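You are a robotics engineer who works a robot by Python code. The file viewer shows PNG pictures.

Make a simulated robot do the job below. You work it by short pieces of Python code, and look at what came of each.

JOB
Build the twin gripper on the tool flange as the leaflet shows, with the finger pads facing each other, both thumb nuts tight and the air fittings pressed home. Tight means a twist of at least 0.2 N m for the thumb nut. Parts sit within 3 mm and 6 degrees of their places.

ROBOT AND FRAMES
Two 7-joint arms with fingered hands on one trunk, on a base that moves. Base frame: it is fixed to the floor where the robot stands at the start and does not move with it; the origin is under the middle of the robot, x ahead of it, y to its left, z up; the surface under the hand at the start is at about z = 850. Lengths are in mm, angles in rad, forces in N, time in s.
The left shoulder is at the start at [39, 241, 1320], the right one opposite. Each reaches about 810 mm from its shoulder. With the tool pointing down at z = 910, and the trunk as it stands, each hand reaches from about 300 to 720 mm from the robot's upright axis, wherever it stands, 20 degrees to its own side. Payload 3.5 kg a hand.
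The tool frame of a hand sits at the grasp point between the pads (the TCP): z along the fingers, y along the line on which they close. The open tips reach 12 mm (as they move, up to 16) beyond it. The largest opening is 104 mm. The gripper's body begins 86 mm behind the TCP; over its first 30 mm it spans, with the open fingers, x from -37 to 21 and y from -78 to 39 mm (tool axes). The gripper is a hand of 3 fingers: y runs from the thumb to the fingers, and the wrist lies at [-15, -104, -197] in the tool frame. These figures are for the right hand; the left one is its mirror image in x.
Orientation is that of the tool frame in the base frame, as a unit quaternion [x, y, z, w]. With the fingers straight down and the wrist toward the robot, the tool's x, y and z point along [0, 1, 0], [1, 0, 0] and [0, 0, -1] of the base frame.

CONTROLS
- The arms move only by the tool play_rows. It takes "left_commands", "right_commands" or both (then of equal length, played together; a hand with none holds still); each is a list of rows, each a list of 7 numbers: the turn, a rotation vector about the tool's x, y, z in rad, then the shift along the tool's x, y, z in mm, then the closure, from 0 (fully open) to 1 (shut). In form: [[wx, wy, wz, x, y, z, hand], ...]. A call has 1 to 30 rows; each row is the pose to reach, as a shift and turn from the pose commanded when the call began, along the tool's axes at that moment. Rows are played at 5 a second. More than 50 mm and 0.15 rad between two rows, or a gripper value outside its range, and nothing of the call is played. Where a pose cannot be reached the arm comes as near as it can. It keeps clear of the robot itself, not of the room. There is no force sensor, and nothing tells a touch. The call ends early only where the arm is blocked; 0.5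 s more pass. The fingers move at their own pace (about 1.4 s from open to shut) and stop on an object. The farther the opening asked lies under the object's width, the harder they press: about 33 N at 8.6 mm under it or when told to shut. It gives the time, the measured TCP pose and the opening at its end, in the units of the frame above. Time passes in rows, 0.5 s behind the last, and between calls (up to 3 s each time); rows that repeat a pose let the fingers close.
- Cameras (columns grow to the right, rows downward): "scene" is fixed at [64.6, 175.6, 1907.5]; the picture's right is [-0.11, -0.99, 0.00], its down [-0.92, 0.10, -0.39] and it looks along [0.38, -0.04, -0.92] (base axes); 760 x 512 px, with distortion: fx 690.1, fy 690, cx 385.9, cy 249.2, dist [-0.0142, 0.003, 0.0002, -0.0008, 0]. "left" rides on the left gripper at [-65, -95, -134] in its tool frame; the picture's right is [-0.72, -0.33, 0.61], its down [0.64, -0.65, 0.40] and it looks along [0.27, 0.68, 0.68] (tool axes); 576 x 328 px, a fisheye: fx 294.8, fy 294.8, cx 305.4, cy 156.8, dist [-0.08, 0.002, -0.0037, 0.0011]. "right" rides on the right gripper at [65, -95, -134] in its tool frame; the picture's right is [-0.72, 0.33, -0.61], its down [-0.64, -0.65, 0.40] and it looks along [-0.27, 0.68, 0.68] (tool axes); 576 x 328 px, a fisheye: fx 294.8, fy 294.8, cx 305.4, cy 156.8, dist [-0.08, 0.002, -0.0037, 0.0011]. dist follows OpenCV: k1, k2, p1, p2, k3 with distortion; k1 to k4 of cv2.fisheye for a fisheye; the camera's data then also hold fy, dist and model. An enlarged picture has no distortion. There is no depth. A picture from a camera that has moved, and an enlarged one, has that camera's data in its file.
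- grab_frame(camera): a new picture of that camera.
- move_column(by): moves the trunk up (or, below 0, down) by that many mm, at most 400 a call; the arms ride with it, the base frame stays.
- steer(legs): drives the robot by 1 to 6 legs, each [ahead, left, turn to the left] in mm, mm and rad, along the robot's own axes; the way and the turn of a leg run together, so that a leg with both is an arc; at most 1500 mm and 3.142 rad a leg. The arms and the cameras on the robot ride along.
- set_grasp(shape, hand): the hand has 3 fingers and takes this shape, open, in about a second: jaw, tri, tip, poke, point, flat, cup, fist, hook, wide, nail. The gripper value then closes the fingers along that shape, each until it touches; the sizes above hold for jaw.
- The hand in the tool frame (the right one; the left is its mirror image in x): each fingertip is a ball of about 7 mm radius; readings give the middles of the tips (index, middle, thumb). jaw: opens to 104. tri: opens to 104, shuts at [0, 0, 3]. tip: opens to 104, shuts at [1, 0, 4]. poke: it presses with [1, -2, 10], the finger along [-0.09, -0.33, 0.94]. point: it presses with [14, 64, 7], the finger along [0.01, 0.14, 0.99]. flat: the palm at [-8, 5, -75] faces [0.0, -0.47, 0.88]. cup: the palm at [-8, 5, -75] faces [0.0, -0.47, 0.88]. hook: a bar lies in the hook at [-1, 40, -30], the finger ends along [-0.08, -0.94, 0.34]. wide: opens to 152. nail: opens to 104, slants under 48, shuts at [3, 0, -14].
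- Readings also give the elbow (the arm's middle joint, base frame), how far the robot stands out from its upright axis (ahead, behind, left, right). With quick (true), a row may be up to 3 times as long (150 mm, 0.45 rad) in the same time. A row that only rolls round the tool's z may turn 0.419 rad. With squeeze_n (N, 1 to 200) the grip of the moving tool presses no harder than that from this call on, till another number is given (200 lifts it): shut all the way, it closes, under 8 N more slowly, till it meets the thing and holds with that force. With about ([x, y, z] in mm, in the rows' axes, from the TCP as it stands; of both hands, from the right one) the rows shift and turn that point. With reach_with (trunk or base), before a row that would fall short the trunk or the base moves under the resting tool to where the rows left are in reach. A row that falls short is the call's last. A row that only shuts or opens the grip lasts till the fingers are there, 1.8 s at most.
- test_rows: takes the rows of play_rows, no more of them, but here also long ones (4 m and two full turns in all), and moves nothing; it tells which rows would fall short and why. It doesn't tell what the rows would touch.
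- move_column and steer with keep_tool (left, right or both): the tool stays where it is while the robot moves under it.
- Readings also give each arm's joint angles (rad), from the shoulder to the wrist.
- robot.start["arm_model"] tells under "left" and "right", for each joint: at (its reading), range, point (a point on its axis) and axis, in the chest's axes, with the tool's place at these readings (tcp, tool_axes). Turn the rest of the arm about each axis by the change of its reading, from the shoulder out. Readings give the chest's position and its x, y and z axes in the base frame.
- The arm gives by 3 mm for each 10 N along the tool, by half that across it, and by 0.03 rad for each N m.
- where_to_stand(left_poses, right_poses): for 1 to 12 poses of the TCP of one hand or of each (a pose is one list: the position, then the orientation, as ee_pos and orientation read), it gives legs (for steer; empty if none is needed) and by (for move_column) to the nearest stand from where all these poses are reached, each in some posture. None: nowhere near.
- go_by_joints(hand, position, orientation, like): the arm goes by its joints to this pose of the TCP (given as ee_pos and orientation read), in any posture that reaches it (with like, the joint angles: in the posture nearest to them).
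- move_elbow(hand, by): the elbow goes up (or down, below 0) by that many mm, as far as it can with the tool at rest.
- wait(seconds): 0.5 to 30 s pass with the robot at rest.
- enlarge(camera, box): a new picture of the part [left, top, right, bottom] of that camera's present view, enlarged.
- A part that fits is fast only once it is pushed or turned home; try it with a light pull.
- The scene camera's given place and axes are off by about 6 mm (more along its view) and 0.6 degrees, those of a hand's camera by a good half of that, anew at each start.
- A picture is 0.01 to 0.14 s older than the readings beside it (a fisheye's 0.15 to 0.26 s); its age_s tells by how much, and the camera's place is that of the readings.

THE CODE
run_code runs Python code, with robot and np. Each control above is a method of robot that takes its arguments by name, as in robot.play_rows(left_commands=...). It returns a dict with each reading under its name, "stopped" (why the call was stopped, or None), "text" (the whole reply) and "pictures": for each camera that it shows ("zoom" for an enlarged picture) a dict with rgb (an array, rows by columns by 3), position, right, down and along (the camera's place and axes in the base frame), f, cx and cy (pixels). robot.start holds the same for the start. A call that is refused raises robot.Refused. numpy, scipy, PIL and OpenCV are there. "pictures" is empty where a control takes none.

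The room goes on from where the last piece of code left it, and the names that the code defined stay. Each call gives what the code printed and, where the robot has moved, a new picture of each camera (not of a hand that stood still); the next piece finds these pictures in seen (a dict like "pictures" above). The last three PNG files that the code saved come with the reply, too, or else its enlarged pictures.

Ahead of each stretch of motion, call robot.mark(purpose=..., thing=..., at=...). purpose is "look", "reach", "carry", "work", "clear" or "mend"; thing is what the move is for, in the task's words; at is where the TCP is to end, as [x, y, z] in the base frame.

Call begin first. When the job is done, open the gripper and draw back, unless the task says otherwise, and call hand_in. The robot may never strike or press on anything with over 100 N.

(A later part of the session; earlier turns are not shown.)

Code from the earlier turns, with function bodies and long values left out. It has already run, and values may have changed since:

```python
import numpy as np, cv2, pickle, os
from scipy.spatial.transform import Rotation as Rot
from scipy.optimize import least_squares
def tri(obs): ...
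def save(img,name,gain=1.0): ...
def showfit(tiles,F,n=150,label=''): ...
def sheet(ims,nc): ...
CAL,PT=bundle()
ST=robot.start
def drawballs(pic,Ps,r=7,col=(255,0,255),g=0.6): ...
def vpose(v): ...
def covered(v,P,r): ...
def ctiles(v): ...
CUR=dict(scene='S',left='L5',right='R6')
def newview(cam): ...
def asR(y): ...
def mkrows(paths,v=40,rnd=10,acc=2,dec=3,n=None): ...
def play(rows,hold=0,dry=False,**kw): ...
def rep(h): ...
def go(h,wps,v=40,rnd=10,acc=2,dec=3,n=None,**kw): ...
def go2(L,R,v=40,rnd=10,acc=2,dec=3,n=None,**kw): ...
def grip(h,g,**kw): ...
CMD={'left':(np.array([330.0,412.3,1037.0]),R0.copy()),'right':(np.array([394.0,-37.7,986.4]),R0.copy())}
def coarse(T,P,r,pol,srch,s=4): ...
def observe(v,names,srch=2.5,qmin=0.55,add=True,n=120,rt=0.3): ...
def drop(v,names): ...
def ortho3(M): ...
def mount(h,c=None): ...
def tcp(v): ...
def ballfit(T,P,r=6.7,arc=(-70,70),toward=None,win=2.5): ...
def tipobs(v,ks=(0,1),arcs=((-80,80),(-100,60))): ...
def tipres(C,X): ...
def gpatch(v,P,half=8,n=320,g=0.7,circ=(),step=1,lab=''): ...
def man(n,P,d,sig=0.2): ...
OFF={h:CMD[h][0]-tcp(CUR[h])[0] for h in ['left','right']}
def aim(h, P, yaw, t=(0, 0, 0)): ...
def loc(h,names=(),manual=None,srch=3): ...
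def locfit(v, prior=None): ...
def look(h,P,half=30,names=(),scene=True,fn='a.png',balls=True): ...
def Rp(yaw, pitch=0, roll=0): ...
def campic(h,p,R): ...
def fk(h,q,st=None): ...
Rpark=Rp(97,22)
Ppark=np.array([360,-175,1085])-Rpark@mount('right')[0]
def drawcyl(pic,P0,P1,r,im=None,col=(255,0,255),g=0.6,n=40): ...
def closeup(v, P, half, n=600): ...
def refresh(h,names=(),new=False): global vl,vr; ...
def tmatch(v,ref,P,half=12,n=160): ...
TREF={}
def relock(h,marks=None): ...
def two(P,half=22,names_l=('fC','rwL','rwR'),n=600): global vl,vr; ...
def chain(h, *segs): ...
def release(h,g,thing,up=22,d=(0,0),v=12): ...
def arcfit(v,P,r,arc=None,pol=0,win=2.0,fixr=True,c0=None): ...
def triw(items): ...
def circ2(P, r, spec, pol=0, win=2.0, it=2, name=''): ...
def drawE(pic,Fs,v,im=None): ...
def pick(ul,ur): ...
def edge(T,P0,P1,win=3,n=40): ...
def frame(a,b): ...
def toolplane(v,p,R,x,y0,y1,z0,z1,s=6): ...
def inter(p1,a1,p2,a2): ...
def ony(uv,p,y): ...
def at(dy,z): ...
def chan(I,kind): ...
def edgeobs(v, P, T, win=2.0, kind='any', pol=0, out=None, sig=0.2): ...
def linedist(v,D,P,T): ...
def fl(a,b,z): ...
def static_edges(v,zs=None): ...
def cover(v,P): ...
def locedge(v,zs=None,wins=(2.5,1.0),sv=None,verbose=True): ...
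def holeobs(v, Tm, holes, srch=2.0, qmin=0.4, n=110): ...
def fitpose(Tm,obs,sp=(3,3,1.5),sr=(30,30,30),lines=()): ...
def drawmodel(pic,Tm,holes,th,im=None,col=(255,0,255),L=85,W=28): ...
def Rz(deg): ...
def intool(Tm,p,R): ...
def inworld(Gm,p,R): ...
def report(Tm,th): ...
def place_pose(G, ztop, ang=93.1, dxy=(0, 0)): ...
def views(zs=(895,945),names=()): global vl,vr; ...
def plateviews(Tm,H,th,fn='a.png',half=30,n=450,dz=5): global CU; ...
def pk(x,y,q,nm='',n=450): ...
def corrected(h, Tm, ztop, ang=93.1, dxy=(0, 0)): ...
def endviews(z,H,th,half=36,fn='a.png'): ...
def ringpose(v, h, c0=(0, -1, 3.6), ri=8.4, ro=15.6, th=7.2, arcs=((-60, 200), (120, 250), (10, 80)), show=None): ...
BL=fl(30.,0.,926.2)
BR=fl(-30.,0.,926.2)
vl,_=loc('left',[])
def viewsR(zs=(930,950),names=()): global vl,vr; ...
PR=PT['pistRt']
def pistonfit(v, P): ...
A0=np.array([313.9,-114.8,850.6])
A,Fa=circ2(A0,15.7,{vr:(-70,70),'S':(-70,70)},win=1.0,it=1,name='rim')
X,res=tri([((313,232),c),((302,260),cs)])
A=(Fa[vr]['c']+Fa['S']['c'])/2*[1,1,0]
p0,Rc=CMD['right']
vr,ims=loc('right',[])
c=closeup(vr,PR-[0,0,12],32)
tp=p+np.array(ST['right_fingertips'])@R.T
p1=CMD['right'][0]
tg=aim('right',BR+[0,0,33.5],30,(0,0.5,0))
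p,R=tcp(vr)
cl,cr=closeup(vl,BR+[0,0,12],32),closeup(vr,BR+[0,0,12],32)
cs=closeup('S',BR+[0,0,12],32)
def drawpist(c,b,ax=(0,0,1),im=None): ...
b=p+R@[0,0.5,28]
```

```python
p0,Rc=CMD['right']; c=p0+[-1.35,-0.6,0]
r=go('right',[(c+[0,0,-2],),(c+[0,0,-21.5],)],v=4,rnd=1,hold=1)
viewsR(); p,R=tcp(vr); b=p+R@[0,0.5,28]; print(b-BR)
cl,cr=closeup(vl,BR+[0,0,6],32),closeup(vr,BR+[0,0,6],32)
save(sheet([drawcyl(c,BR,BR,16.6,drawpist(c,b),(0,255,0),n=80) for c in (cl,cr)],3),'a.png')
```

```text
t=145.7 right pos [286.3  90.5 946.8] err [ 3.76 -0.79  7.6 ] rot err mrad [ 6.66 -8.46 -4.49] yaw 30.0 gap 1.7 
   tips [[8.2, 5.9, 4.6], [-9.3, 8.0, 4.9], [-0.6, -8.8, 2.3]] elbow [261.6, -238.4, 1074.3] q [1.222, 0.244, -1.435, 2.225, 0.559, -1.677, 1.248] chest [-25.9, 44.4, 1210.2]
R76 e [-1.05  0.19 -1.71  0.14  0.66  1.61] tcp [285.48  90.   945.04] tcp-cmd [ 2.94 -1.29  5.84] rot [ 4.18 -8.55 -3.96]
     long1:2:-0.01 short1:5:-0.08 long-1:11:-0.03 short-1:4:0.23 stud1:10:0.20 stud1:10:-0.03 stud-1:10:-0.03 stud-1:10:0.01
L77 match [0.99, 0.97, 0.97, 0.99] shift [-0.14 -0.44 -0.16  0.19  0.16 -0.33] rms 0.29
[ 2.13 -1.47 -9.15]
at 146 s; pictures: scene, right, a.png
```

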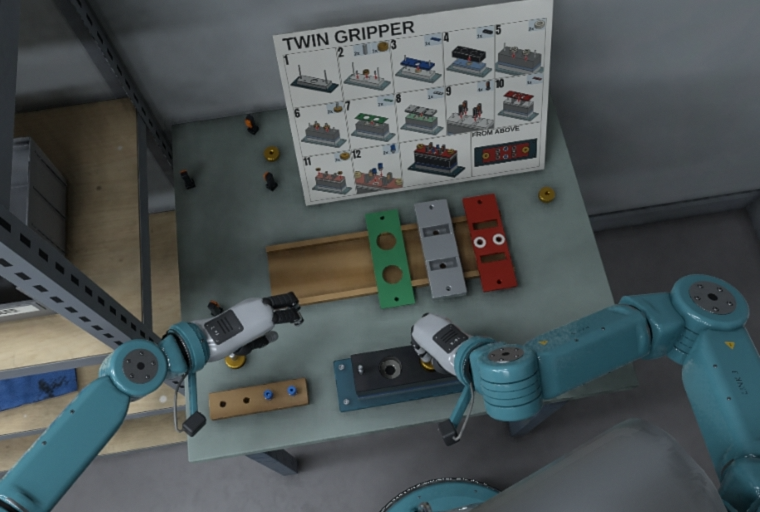

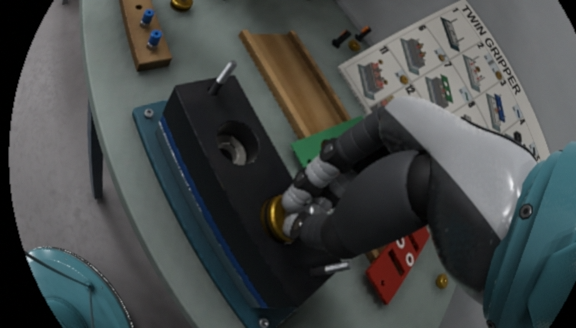

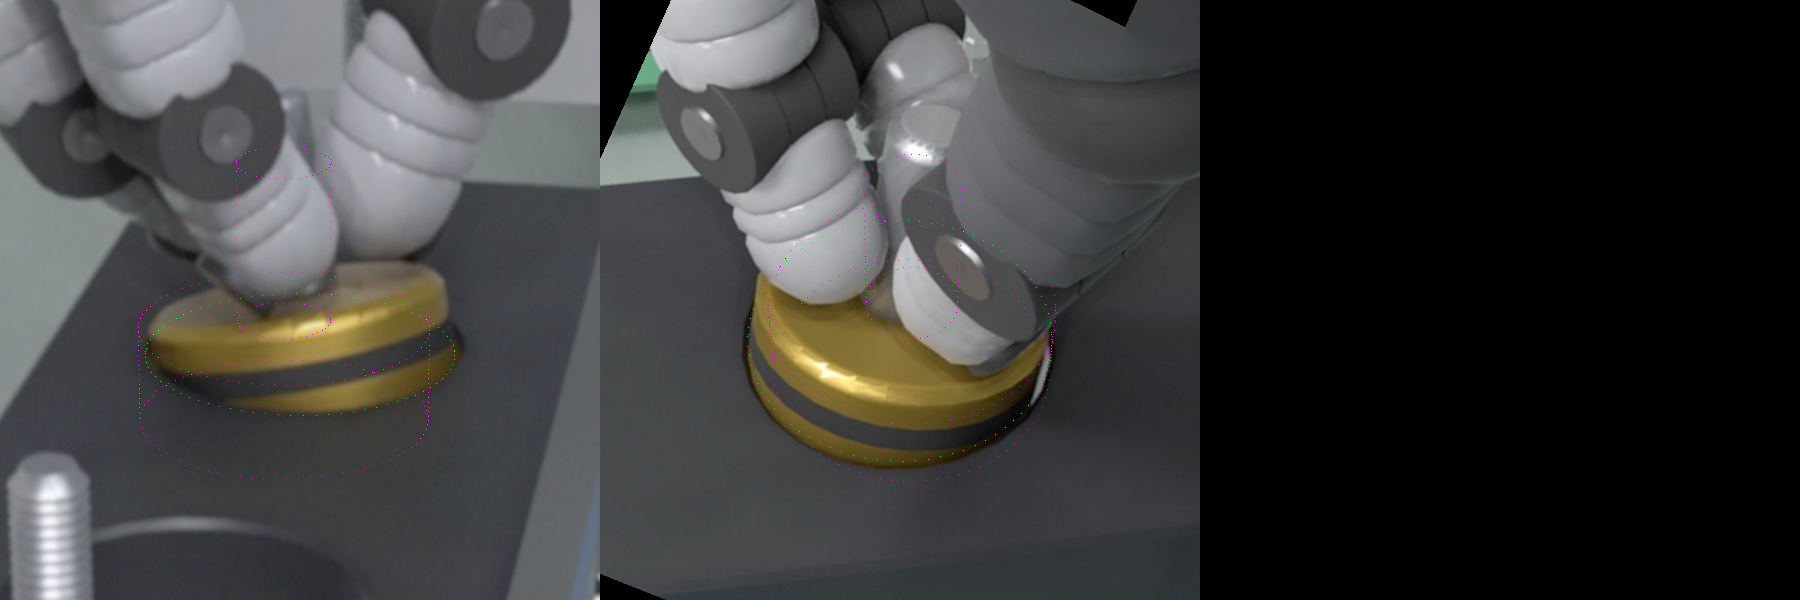

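```python
robot.mark(purpose='mend',thing='first piston (cocked in the bore)',at=[283,92,948])
p0,Rc=CMD['right']
r=go('right',[(p0+[0,0.3,10.5],)],v=4,hold=1)
def pv(dz=8):
    global cl,cr
    viewsR(); p,R=tcp(vr)
    cl,cr=closeup(vl,BR+[0,0,dz],32),closeup(vr,BR+[0,0,dz],32)
    save(sheet([drawcyl(c,BR,BR,16.6,None,(0,255,0),n=80) for c in (cl,cr)],2),'a.png')
pv()
```

```text
t=147.1 right pos [283.1  90.9 950.6] err [ 0.56 -0.69  0.9 ] rot err mrad [-2.73 -0.73 -0.03] yaw 30.0 gap 1.7 
   tips [[9.2, 5.7, 3.7], [-9.1, 6.3, 5.9], [-0.2, -9.8, 2.6]] elbow [260.5, -239.9, 1076.4] q [1.229, 0.236, -1.426, 2.227, 0.579, -1.693, 1.246] chest [-25.6, 45.6, 1210.3]
R78 e [-1.17  0.4  -3.12 -0.95  0.92  1.44] tcp [282.99  91.09 948.85] tcp-cmd [ 0.45 -0.5  -0.85] rot [-3.36  0.46  0.2 ]
     long1:1:0.34 short1:5:-0.28 long-1:11:-0.06 short-1:4:0.26 stud1:10:0.10 stud1:10:0.01 stud-1:10:-0.05 stud-1:10:0.00
L79 match [0.99, 0.97, 0.97, 0.99] shift [ 0.23  0.32  0.19 -0.03 -0.18  0.25] rms 0.21
at 147 s; pictures: scene, right, a.png
```

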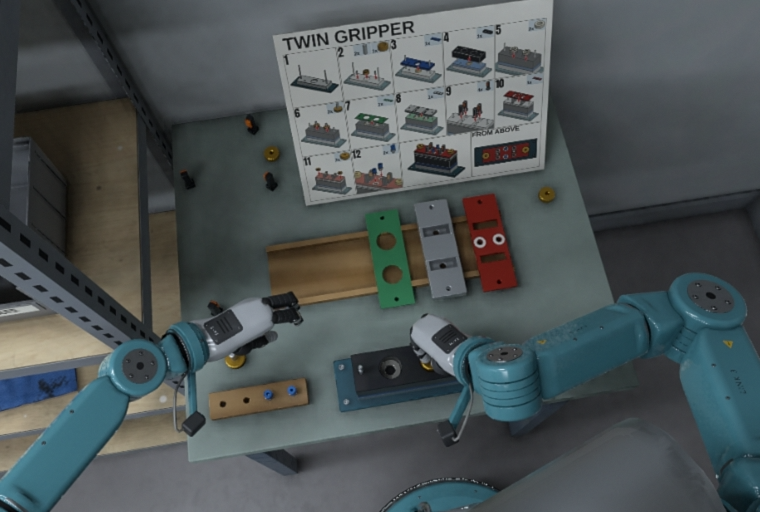

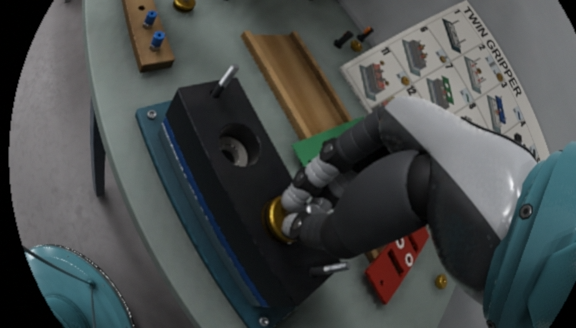

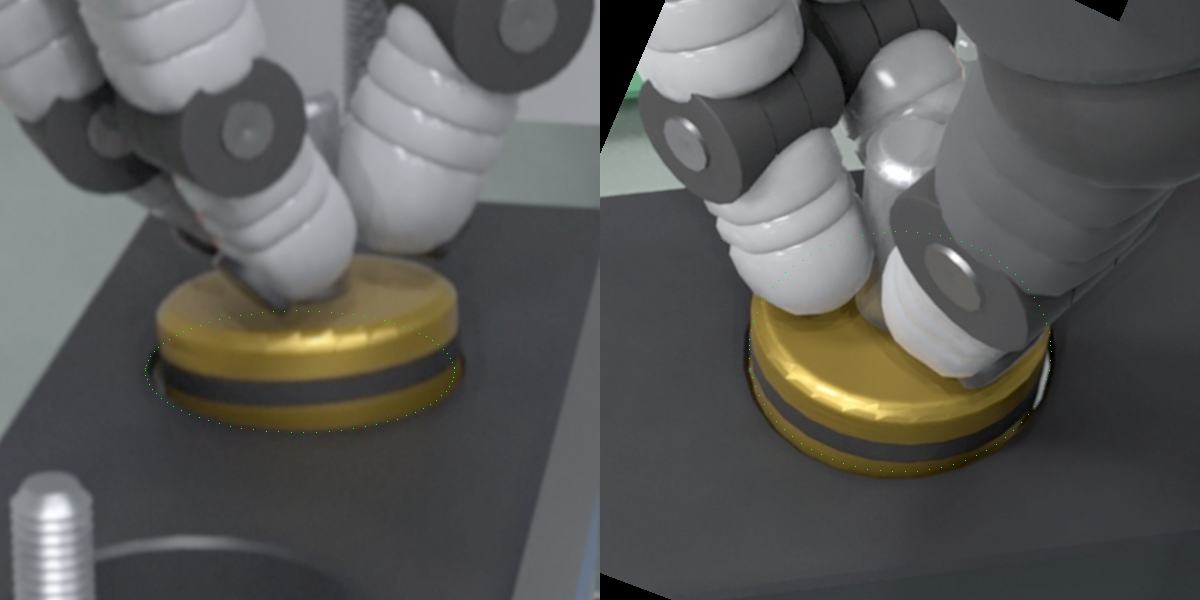

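```python
p0,Rc=CMD['right']
r=go('right',[(p0+[0,0,2.2],)],n=2,hold=1)
def pv(dz=8,half=24):
    global cl,cr
    viewsR(); p,R=tcp(vr)
    cl,cr=closeup(vl,BR+[0,0,dz],half,800),closeup(vr,BR+[0,0,dz],half,800)
    save(sheet([drawcyl(c,BR,BR,16.6,None,(0,255,0),n=80,g=0.5) for c in (cl,cr)],2),'a.png')
pv(5)
```

```text
t=147.8 right pos [281.   90.5 952.9] err [-1.54 -1.09  1.  ] rot err mrad [-2.73 -0.73 -0.03] yaw 30.0 gap 1.2 
   tips [[9.2, 5.7, 3.7], [-9.4, 7.0, 4.3], [0.9, -8.9, 3.2]] elbow [262.9, -237.6, 1080.0] q [1.23, 0.234, -1.421, 2.232, 0.585, -1.7, 1.248] chest [-25.7, 45.8, 1210.3]
R80 e [ 0.58 -1.03 -1.86 -0.44 -0.75  0.47] tcp [282.44  90.93 950.11] tcp-cmd [-0.1  -0.66 -1.79] rot [-3.13  0.51 -0.3 ]
     long1:2:0.76 short1:5:-0.07 long-1:12:-0.05 short-1:5:0.13 stud1:10:0.11 stud1:10:-0.04 stud-1:10:-0.06 stud-1:10:0.00
L81 match [0.99, 0.96, 0.97, 0.99] shift [-0.02  0.14  0.02  0.04  0.02  0.04] rms 0.18
at 148 s; pictures: scene, a.png
```

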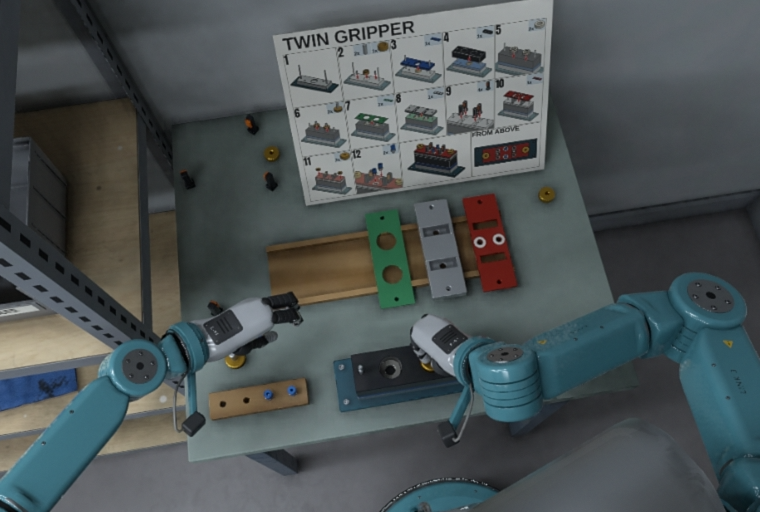

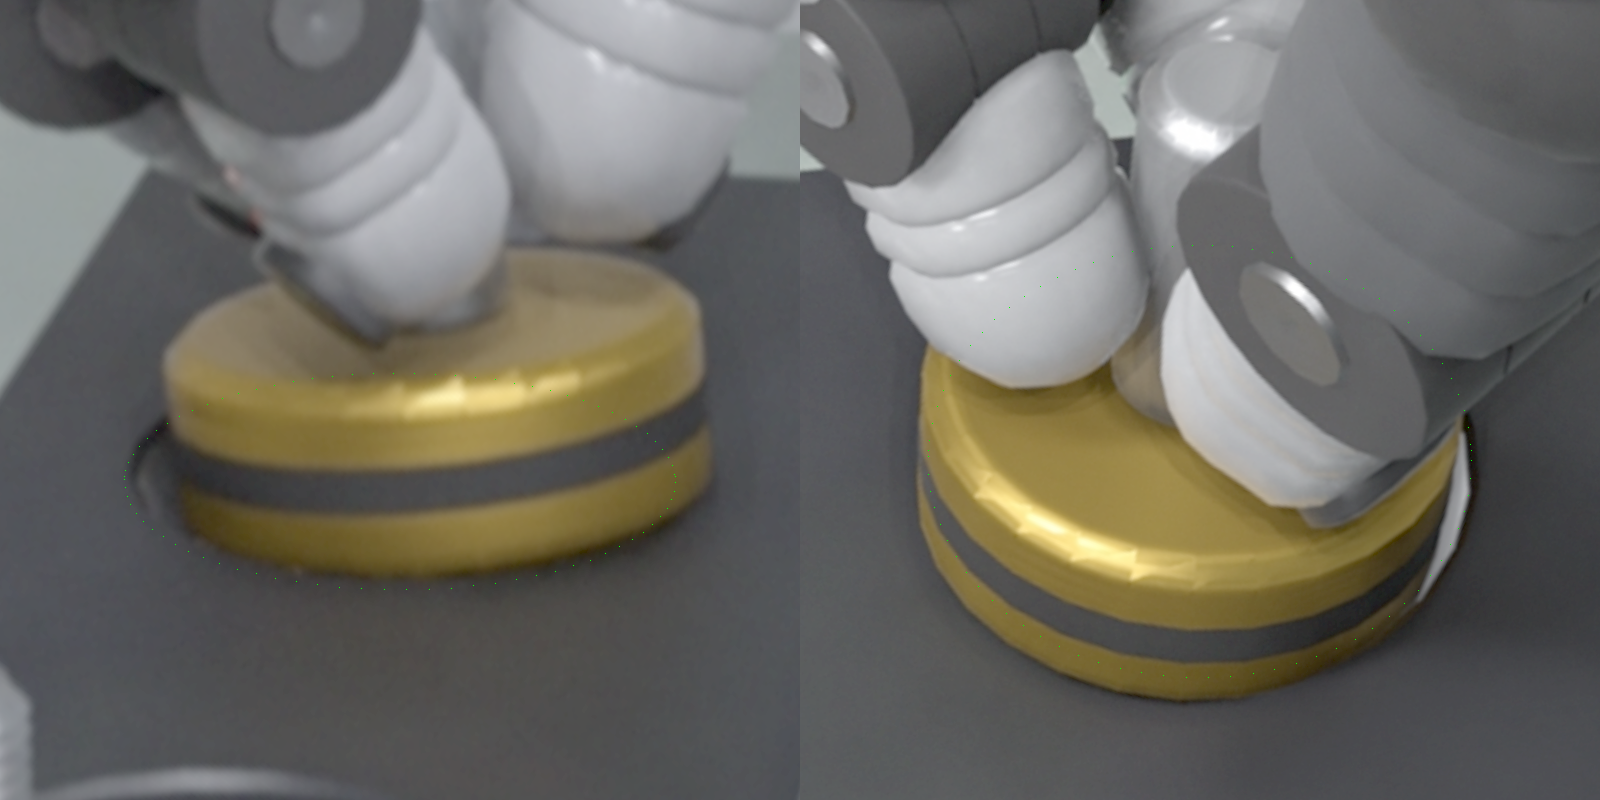

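```python
ims=[]
for v in ['R70','R74','L65','L62','R63']:
    for nm,P in [('BR',BR),('BL',BL)]:
        if not covered(v,P,17): continue
        try: F=arcfit(v,P,16.8,None,0,2.2,True); print(v,nm,F['c']-P,'q %.2f'%F['q']); ims.append(showfit(ctiles(v),F,200,v+nm))
        except Exception as e: print(v,nm,'x')
newview('scene'); F=arcfit('S',BL,16.8,None,0,1.2,False); print('S BL',F['c']-BL,F['r'],F['q']); ims.append(showfit(ctiles('S'),F,200,'S'))
ims.append(gpatch('L65',fl(73,0,960),6,200,circ=(2.1,)));ims.append(gpatch('L65',fl(-73,0,960),6,200,circ=(2.1,)))
save(sheet(ims,5),'a.png')
```

```text
R70 BR [-0.24 -0.59  0.  ] q 0.42
R70 BL [-0.33 -0.31  0.  ] q 0.51
R74 BR [ 0.12 -0.29  0.  ] q 0.31
R74 BL [-0.06 -0.26  0.  ] q 0.48
L65 BR [-0.42 -0.05  0.  ] q 0.33
L65 BL [-0.03 -0.14  0.  ] q 0.22
L62 BL [ 0.48 -0.61  0.  ] q 0.42
R63 BR [0.26 0.33 0.  ] q 0.61
R63 BL [-0.    0.39  0.  ] q 0.58
S BL [-0.27  0.37  0.  ] 16.482294856882316 0.7777777777777778
at 148 s; pictures: a.png
```

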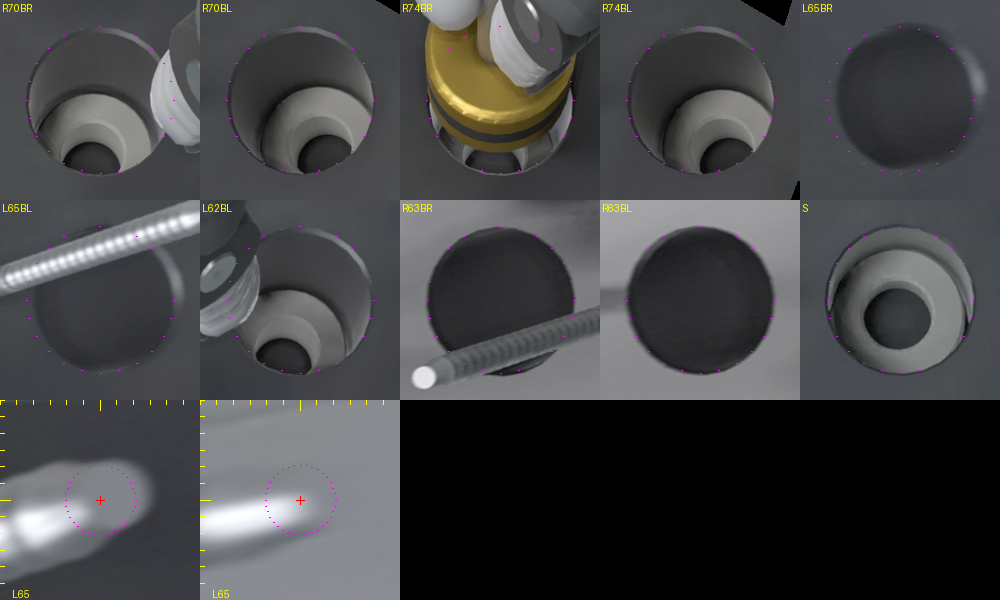

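```python
def fitdisc(b,ax,spec,r=15.75,win=1.5):
    # spec: view -> list of (height, pol, arc)
    b=np.array(b,float); ax=np.array(ax,float); ax/=np.linalg.norm(ax)
    for it in range(4):
        L=[]
        for v,items in spec.items():
            pos,_=vpose(v); a=pos-b; a-=ax*(a@ax); a/=np.linalg.norm(a); t=np.cross(ax,a)
            for h,pol,arc in items:
                an=np.radians(np.linspace(*arc,30)); q=r*(np.cos(an)[:,None]*a+np.sin(an)[:,None]*t); P=b+h*ax+q; T=np.cross(ax,q)/r
                D,ok,o,w=edgeobs(v,P,T,win if it==0 else 0.7,'any',pol,out=np.tile(ax,(30,1))-0.3*q/r)
                L.append((v,D[ok],(P-b)[ok],T[ok]))
        def f(x):
            R=Rot.from_rotvec(np.r_[x[3:],0]/1000).as_matrix()
            r_=np.concatenate([linedist(v,D,b+x[:3]+P@R.T,T@R.T)/0.15 for v,D,P,T in L]); return np.r_[np.sign(r_)*np.sqrt(np.log1p(r_**2)+1e-18),x/[3,3,3,100,100]]
        q=least_squares(f,np.zeros(5)); b=b+q.x[:3]; ax=Rot.from_rotvec(np.r_[q.x[3:],0]/1000).as_matrix()@ax
    print('bottom',b,'axis',(ax*1000).round(),'n',[len(l[1]) for l in L],'med',[round(float(np.median(np.abs(linedist(v,D,b+P,T)))),2) for v,D,P,T in L]); return b,ax
band=[(4.5,-1,(-80,80)),(7.5,1,(-80,80))]
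b,ax=fitdisc(BR+[-2.3,0.6,1.2],[0.09,-0.05,1],{vl:band,vr:band})
print(b-BR)
save(sheet([drawcyl(c,b+4.5*ax,b+7.5*ax,15.75,drawpist(c,b,ax),(0,255,255),n=80) for c in (cl,cr)],2),'a.png')
```

```text
bottom [280.46  93.   928.07] axis [127. -88. 988.] n [2, 30, 4, 30] med [0.53, 0.11, 0.27, 0.06]
[-3.56  1.16  1.87]
at 148 s; pictures: a.png
```

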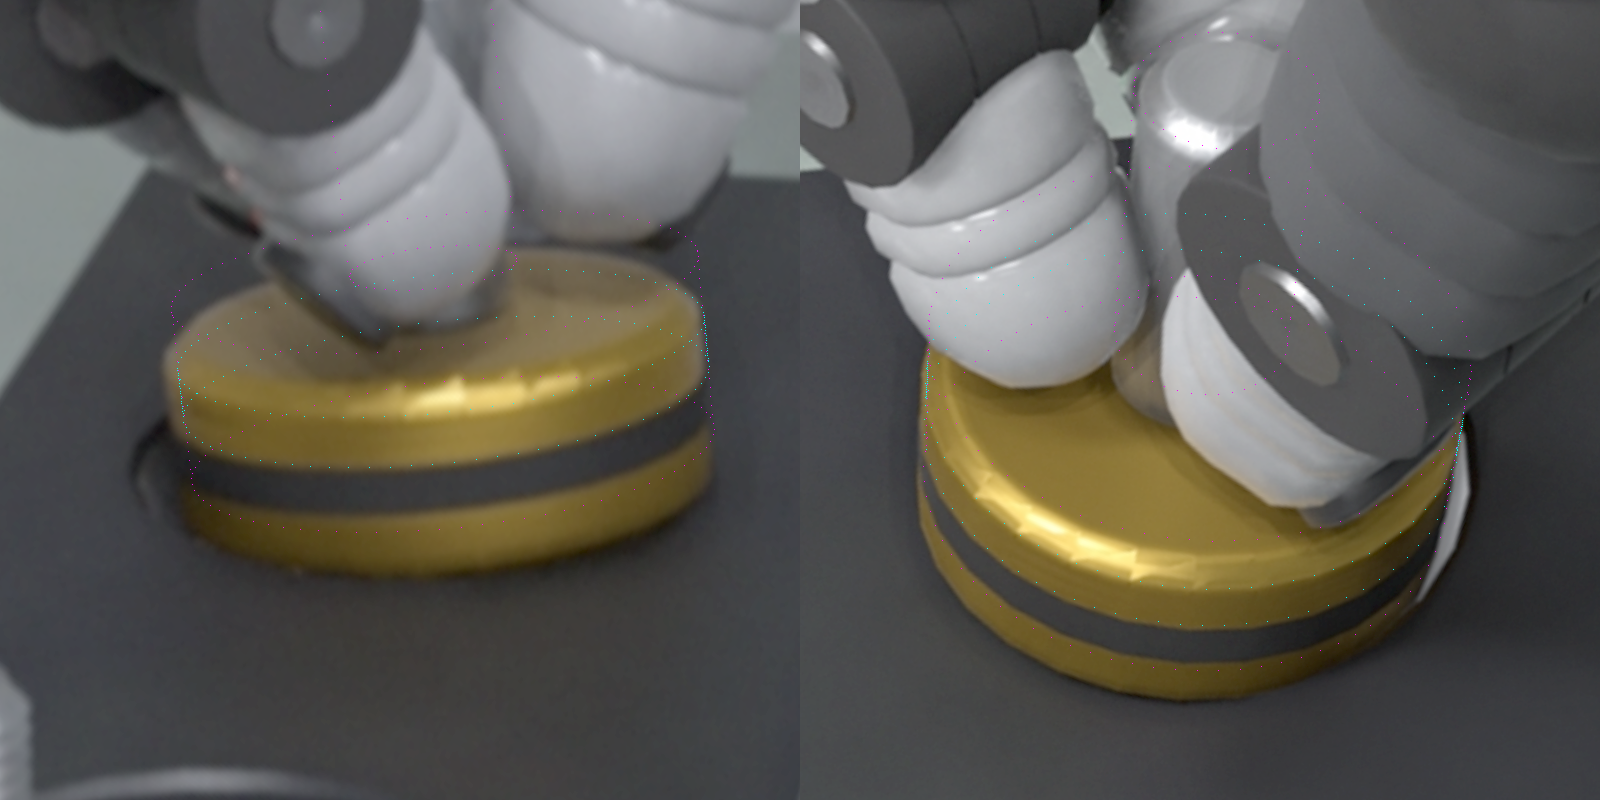

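```python
band=[(4.5,-1,(-80,80)),(7.5,1,(-80,80))]
b,ax=fitdisc(b-3*ax+[0.5,0,0],ax,{vl:band,vr:band},r=15.9)
print(b-BR,np.degrees(np.arccos(ax[2])),tcp(vr)[0]-BR)
save(sheet([drawcyl(c,b+4.5*ax,b+7.5*ax,15.9,drawpist(c,b,ax),(0,255,255),n=80) for c in (cl,cr)],2),'a.png')
```

```text
bottom [280.1   93.57 925.  ] axis [ 136. -104.  985.] n [30, 30, 30, 30] med [0.17, 0.08, 0.06, 0.1]
[-3.92  1.73 -1.2 ] 9.864839243590541 [-1.59 -0.91 23.91]
at 148 s; pictures: a.png
```

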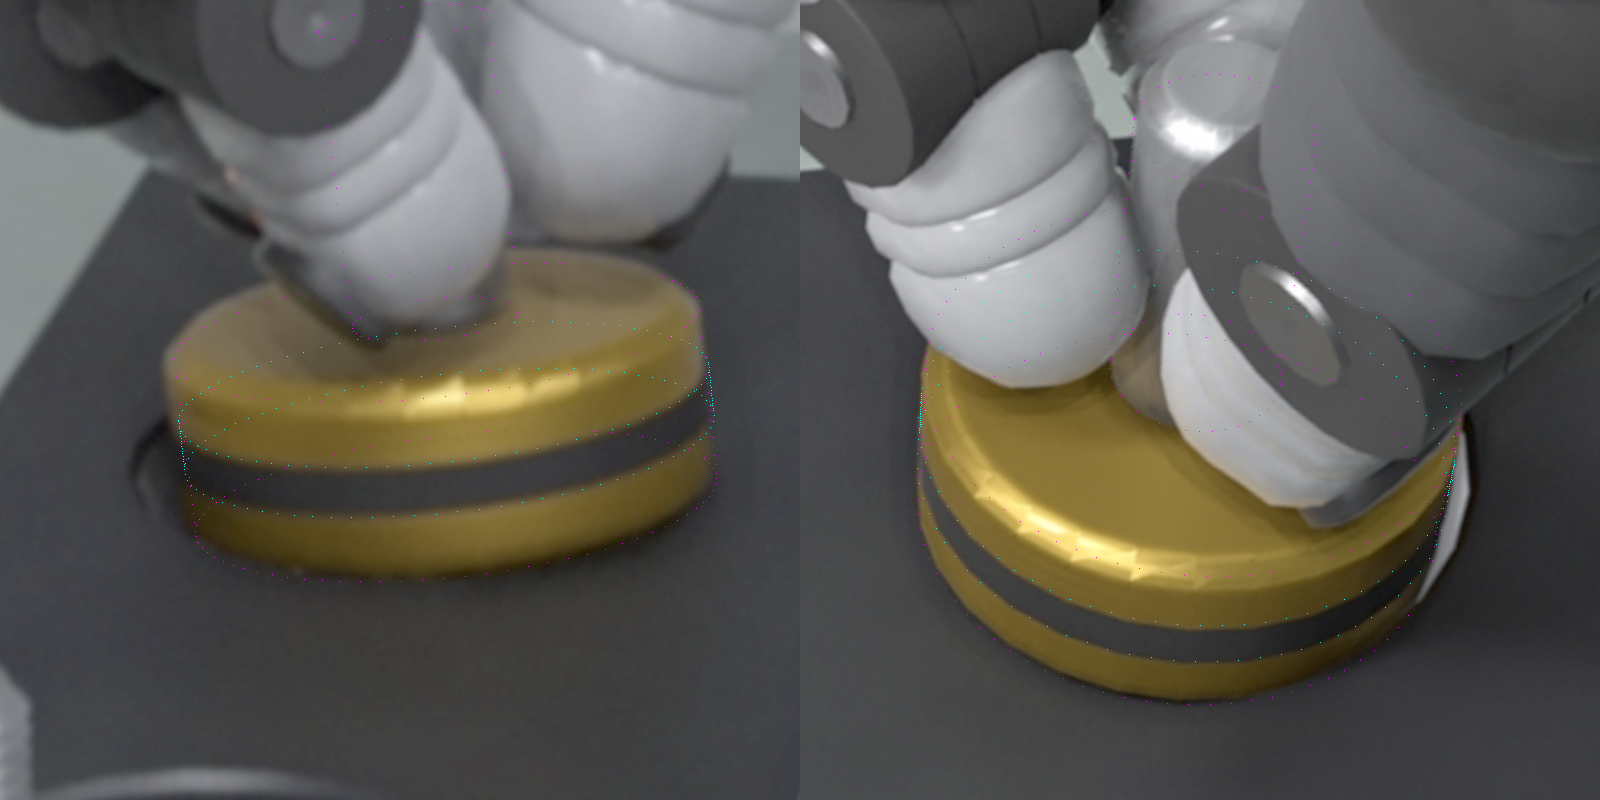

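```python
def about(h,b,bnew,rv):
    p,R=tcp(CUR[h]); dR=Rot.from_rotvec(rv).as_matrix(); pn=bnew+dR@(p-b)
    return CMD[h][0]+(pn-p),dR@CMD[h][1]
b=BR+[-2.8,1.3,-0.6]; ax=np.array([0.10,-0.09,1.]); ax/=np.linalg.norm(ax); rv=np.cross(ax,[0,0,1.])
w1=about('right',b,BR+[0.5,-0.4,-0.6],0.35*rv); w2=about('right',b,BR+[0.3,-0.25,-5.5],rv)
print(w1[0]-CMD['right'][0],w2[0]-CMD['right'][0])
rows=chain('right',([w1],dict(n=3,acc=0.1,dec=0.1)),([w2],dict(n=4,acc=0.1,dec=1)))
r=play({'right':rows},hold=1); pv(5)
```

```text
[ 2.45 -0.93  0.08] [ 0.66  0.64 -4.8 ]
t=149.5 right pos [284.4  92.3 947.9] err [1.2  0.06 0.8 ] rot err mrad [-0.94  3.32  2.25] yaw 30.1 gap 3.1 
   tips [[9.2, 5.7, 3.7], [-9.6, 6.4, 4.3], [0.9, -8.9, 1.0]] elbow [269.5, -212.7, 1084.8] q [1.26, 0.164, -1.503, 2.213, 0.503, -1.789, 1.251] chest [-25.8, 45.8, 1210.3]
R82 e [ 0.63  0.45 -0.84  2.15 -0.38  0.41] tcp [284.11  92.49 945.73] tcp-cmd [ 0.91  0.25 -1.37] rot [-0.88  3.65  0.43]
     long1:2:0.02 short1:7:0.01 long-1:11:-0.01 short-1:3:0.22 stud1:10:0.13 stud1:10:-0.04 stud-1:10:0.00 stud-1:10:-0.07
L83 match [0.99, 0.96, 0.97, 0.99] shift [-0.04 -0.02 -0.    0.03  0.04 -0.04] rms 0.18
at 150 s; pictures: scene, right, a.png
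```

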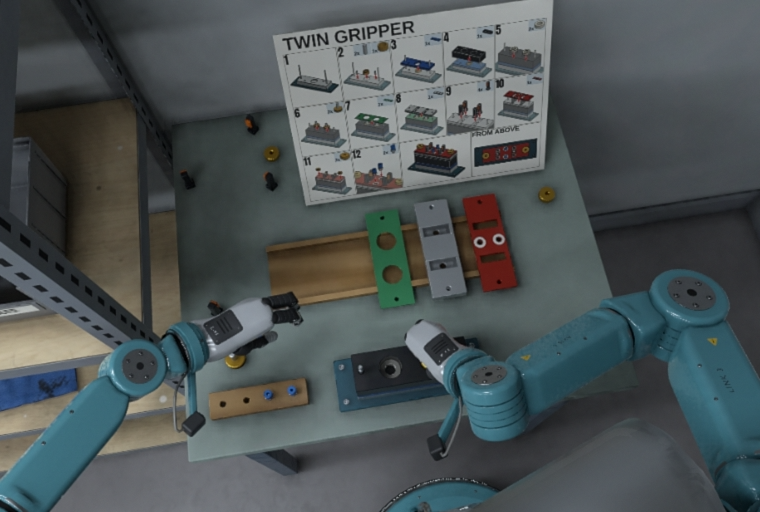

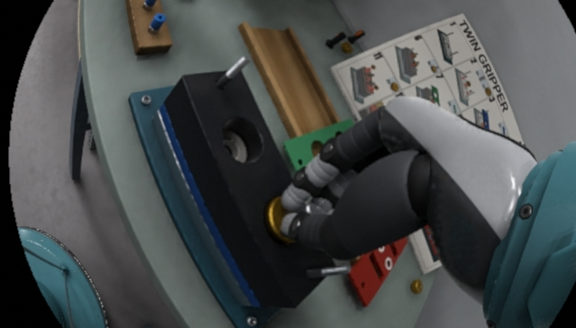

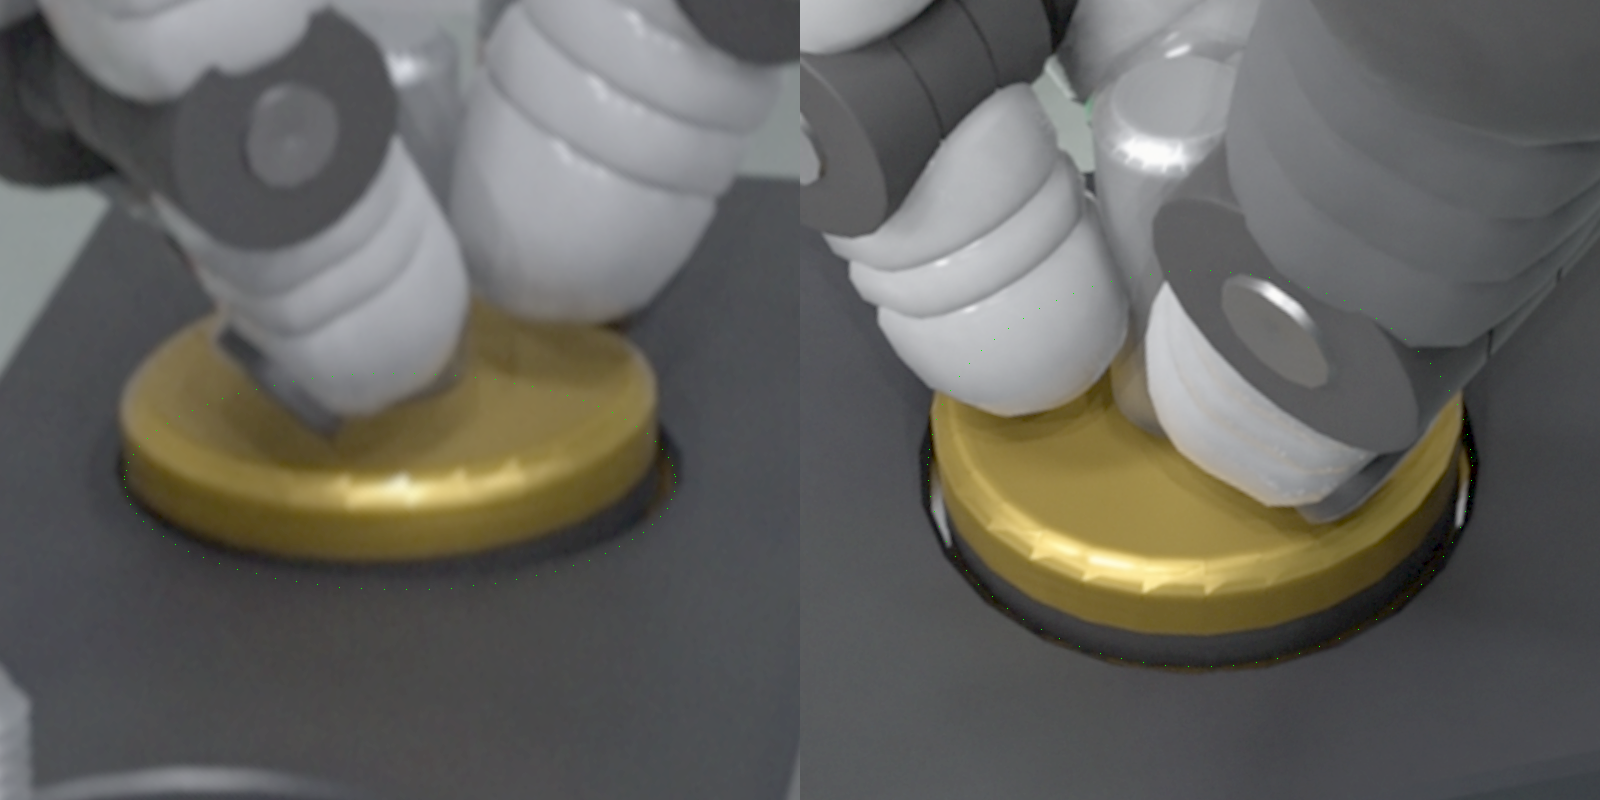

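```python
robot.mark(purpose='carry',thing='first piston',at=[283,92,939])
p0,Rc=CMD['right']
r=go('right',[(p0+[-0.6,0,-6.0],)],n=3)
release('right',0.8,'first piston',26,v=12)
viewsR(); 
cl,cr=closeup(vl,BR+[0,0,3],26,600),closeup(vr,BR+[0,0,-2],26,600)
save(sheet([drawpist(c,BR-[0,0,20],im=drawcyl(c,BR,BR,16.6,None,(0,255,0),n=80,g=0.5)) for c in (cl,cr)],2),'a.png')
```

```text
t=150.4 right pos [282.6  92.5 942.5] err [-0.    0.26  1.4 ] rot err mrad [0.79 2.32 2.38] yaw 30.1 gap 2.3 
   tips [[9.2, 5.7, 3.7], [-9.6, 6.4, 4.3], [0.7, -10.2, 2.4]] elbow [269.5, -219.4, 1078.7] q [1.25, 0.166, -1.515, 2.21, 0.489, -1.78, 1.255] chest [-25.7, 45.7, 1210.3]
t=153.0 right pos [283.1  92.4 968.5] err [0.5  0.16 1.4 ] rot err mrad [0.79 2.32 2.38] yaw 30.1 gap 21.4 
   tips [[9.1, 17.1, 3.7], [-8.9, 17.9, 4.6], [0.6, -17.9, 3.3]] elbow [276.8, -213.2, 1102.0] q [1.318, 0.155, -1.478, 2.232, 0.572, -1.812, 1.276] chest [-25.7, 46.3, 1211.4]
R84 e [ 0.51  0.23 -2.83 -0.78  0.04  0.08] tcp [283.03  91.48 964.91] tcp-cmd [ 0.43 -0.76 -2.19] rot [-2.43  5.78  0.53]
     short1:7:-0.10 long-1:12:-0.03 short-1:4:0.51 stud1:10:0.07 stud1:10:-0.02 stud-1:10:-0.02 stud-1:10:0.01
L85 match [0.99, 0.96, 0.97, 0.99] shift [ 0.    0.01  0.04 -0.02 -0.02 -0.01] rms 0.18
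at 153 s; pictures: scene, right, a.png
```

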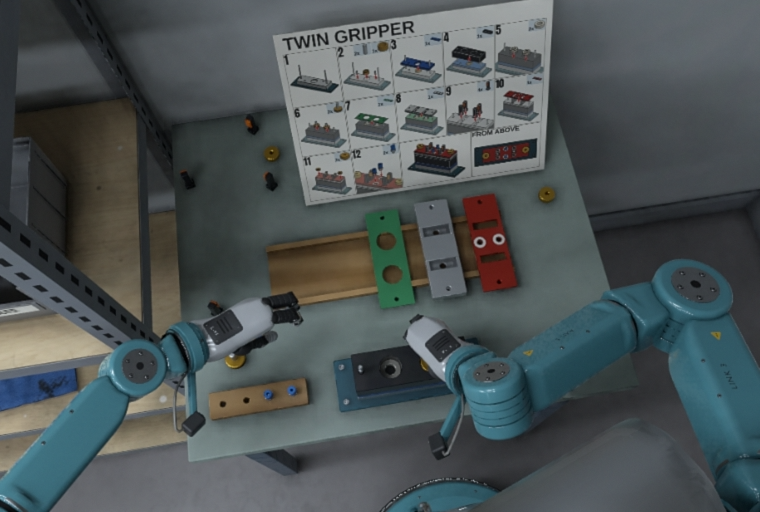

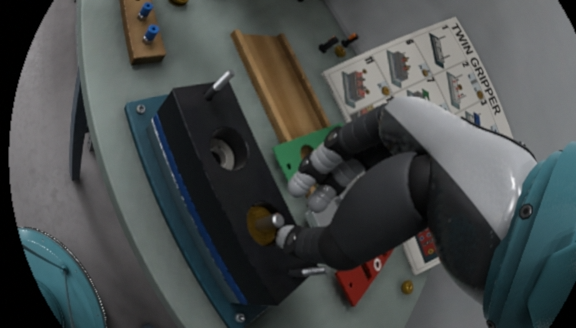

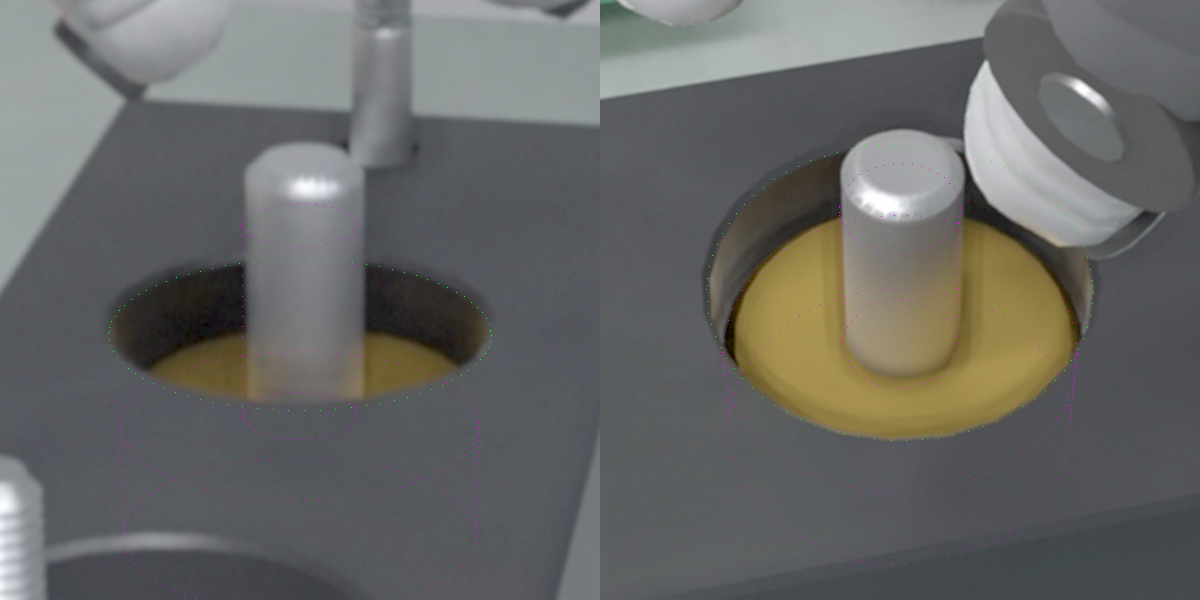

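```python
X=pick((305,158),(902,165)); print('rod top',X-BR)
newview('scene')
cs=closeup('S',BL-[0,0,17],22,600); c2=closeup(vr,BL-[0,0,17],22,600)
ims=[]
for c in (cs,c2):
    im=None
    for dz,col in [(-16,(255,0,0)),(-18,(0,255,0)),(-20,(0,200,255))]: im=drawcyl(c,BL+[0,0,dz],BL+[0,0,dz],8.55,im,col,n=60,g=0.5)
    ims.append(im)
ims.append(drawpist(closeup('L65',PT['pistLt']-[0,0,15],25,600),PT['pistLt']*[1,1,0]+[0,0,850]) if covered('L65',PT['pistLt'],10) else drawpist(closeup('L42',PT['pistLt']-[0,0,15],25,600),PT['pistLt']*[1,1,0]+[0,0,850]))
save(sheet(ims,3),'a.png')
```

```text
pick [283.48  91.78 942.23] [0.16 0.16]
rod top [-0.54 -0.07 16.03]
at 153 s; pictures: a.png
```

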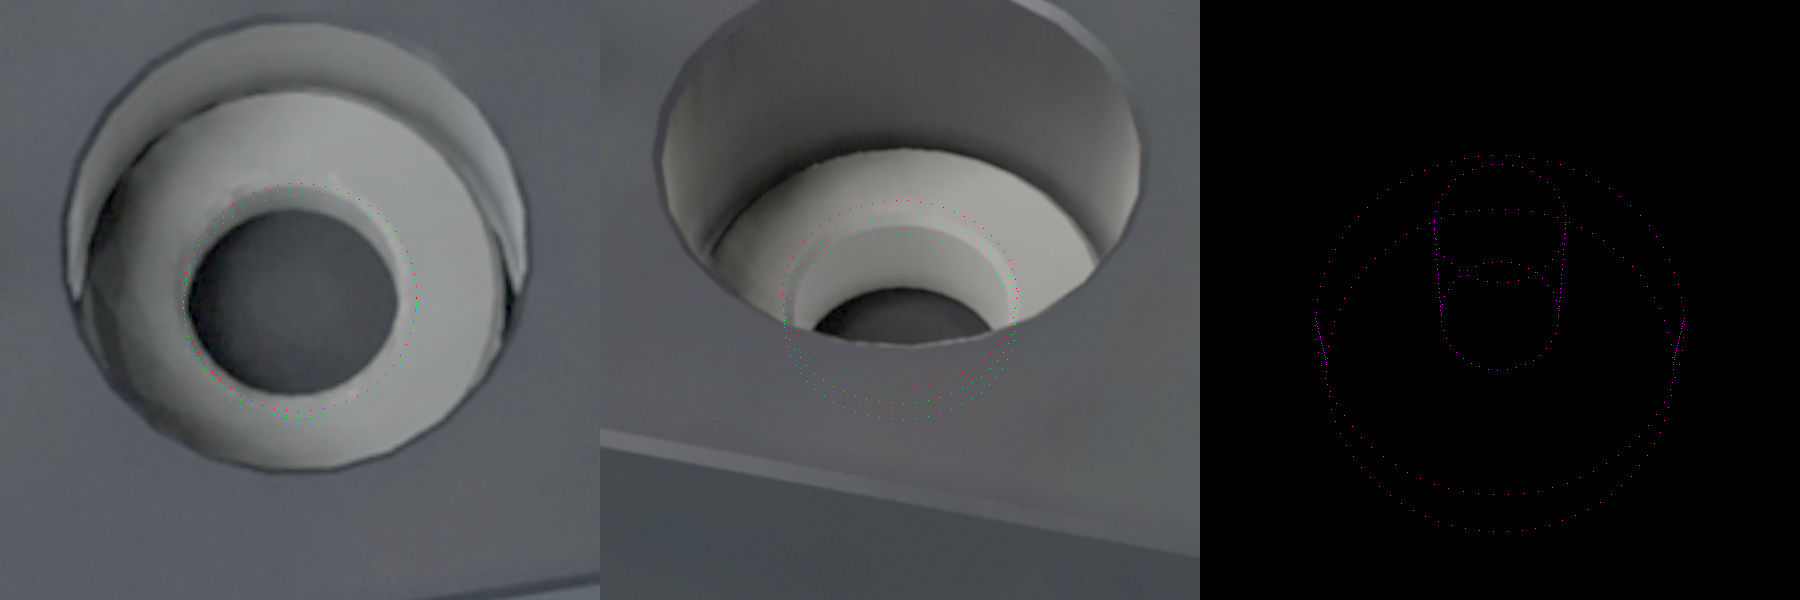

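```python
PLp=PT['pistLt']; print(PLp)
robot.mark(purpose='reach',thing='second piston',at=[338,391,881])
OFF['left']=np.array([0.8,-0.5,0.8]); tg=aim('left',[PLp[0],PLp[1],902],-20,(0,1.2,0))
r=go2([([340,365,945],Rp(-30,6),0.8),(tg+[0,0,15],-20,0.8),(tg,-20,0.8)],[([305,75,995],35,0.7),([370,10,1005],Rp(70,12),0.6),(Ppark,Rpark,0.5)],v=40,rnd=10,dec=4,hold=1)
TREF['right']=('R20',[PT['scr4'],PT['scr3'],fl(-114,-39,853)])
vr=newview('right'); locedge(vr,(930,950))
vl,ims=loc('left',['fit1','fit2']); locedge(vl,(930,950)); p,R=tcp(vl); newview('scene')
A=PLp*[1,1,0]+[0,0,850]
b,ax=fitdisc(A,[0,0,1],{vl:band,'S':[(4.5,-1,(-60,60)),(7.5,1,(-60,60))]},r=15.9)
def drawpist(c,b,ax=(0,0,1),im=None):
    ax=np.array(ax,float); return drawcyl(c,b+4.5*ax,b+7.5*ax,15.9,drawcyl(c,b+12*ax,b+33*ax,5,drawcyl(c,b+0.6*ax,b+11.3*ax,15.9,im,n=60)),(0,255,255),n=60)
c=closeup(vl,PLp-[0,0,12],30); cs=closeup('S',PLp-[0,0,12],30)
save(sheet([drawpist(x,A) for x in (c,cs)],2),'a.png')
```

```text
[338.18 391.73 880.26]
t=156.1 left pos [337.1 390.7 902.1] err [-0.76 -0.94 -0.7 ] rot err mrad [-3.93  2.13  0.87] yaw -20.0 gap 22.1 
   tips [[-8.8, 18.3, 3.7], [9.1, 17.1, 4.0], [0.0, -17.9, 3.7]] elbow [29.0, 587.7, 1198.2] q [1.787, 1.543, -2.086, 2.199, 0.965, -0.646, 0.572] chest [-25.9, 46.3, 1211.9]
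t=156.1 right pos [412.8 -24.4 993.5] err [ 0.68  0.31 -1.51] rot err mrad [ 1.19 -3.2  -0.52] yaw 97.0 gap 50.8 
   tips [[8.7, 32.3, 3.6], [-9.0, 33.3, 3.8], [0.3, -33.8, 3.6]] elbow [224.7, -358.0, 1098.7] q [1.199, 0.646, -1.044, 1.515, 2.037, -1.168, -1.079] chest [-25.9, 46.3, 1211.9]
R86 e [-1.08 -0.5  -0.63 -0.6  -5.77  3.26] tcp [413.24 -24.12 995.19] tcp-cmd [1.12 0.59 0.18] rot [-0.49 -8.5   3.22]
     long1:14:-0.14 short1:1:-0.12 long-1:9:-0.11 short-1:10:0.09 stud1:10:0.36 stud1:10:-0.04 stud-1:10:0.17 stud-1:10:0.05
L87 e [-1.26 -0.29 -1.28  1.55  1.7  -3.06] tcp [335.76 391.71 900.69] tcp-cmd [-2.09  0.07 -2.11] rot [0.61 3.98 0.74]
     long1:7:0.06 short1:10:0.03 long-1:7:0.08
bottom [338.18 391.73 850.  ] axis [   0.    0. 1000.] n [0, 0, 0, 0] med [nan, nan, nan, nan]
at 156 s; pictures: scene, right, left, a.png
```

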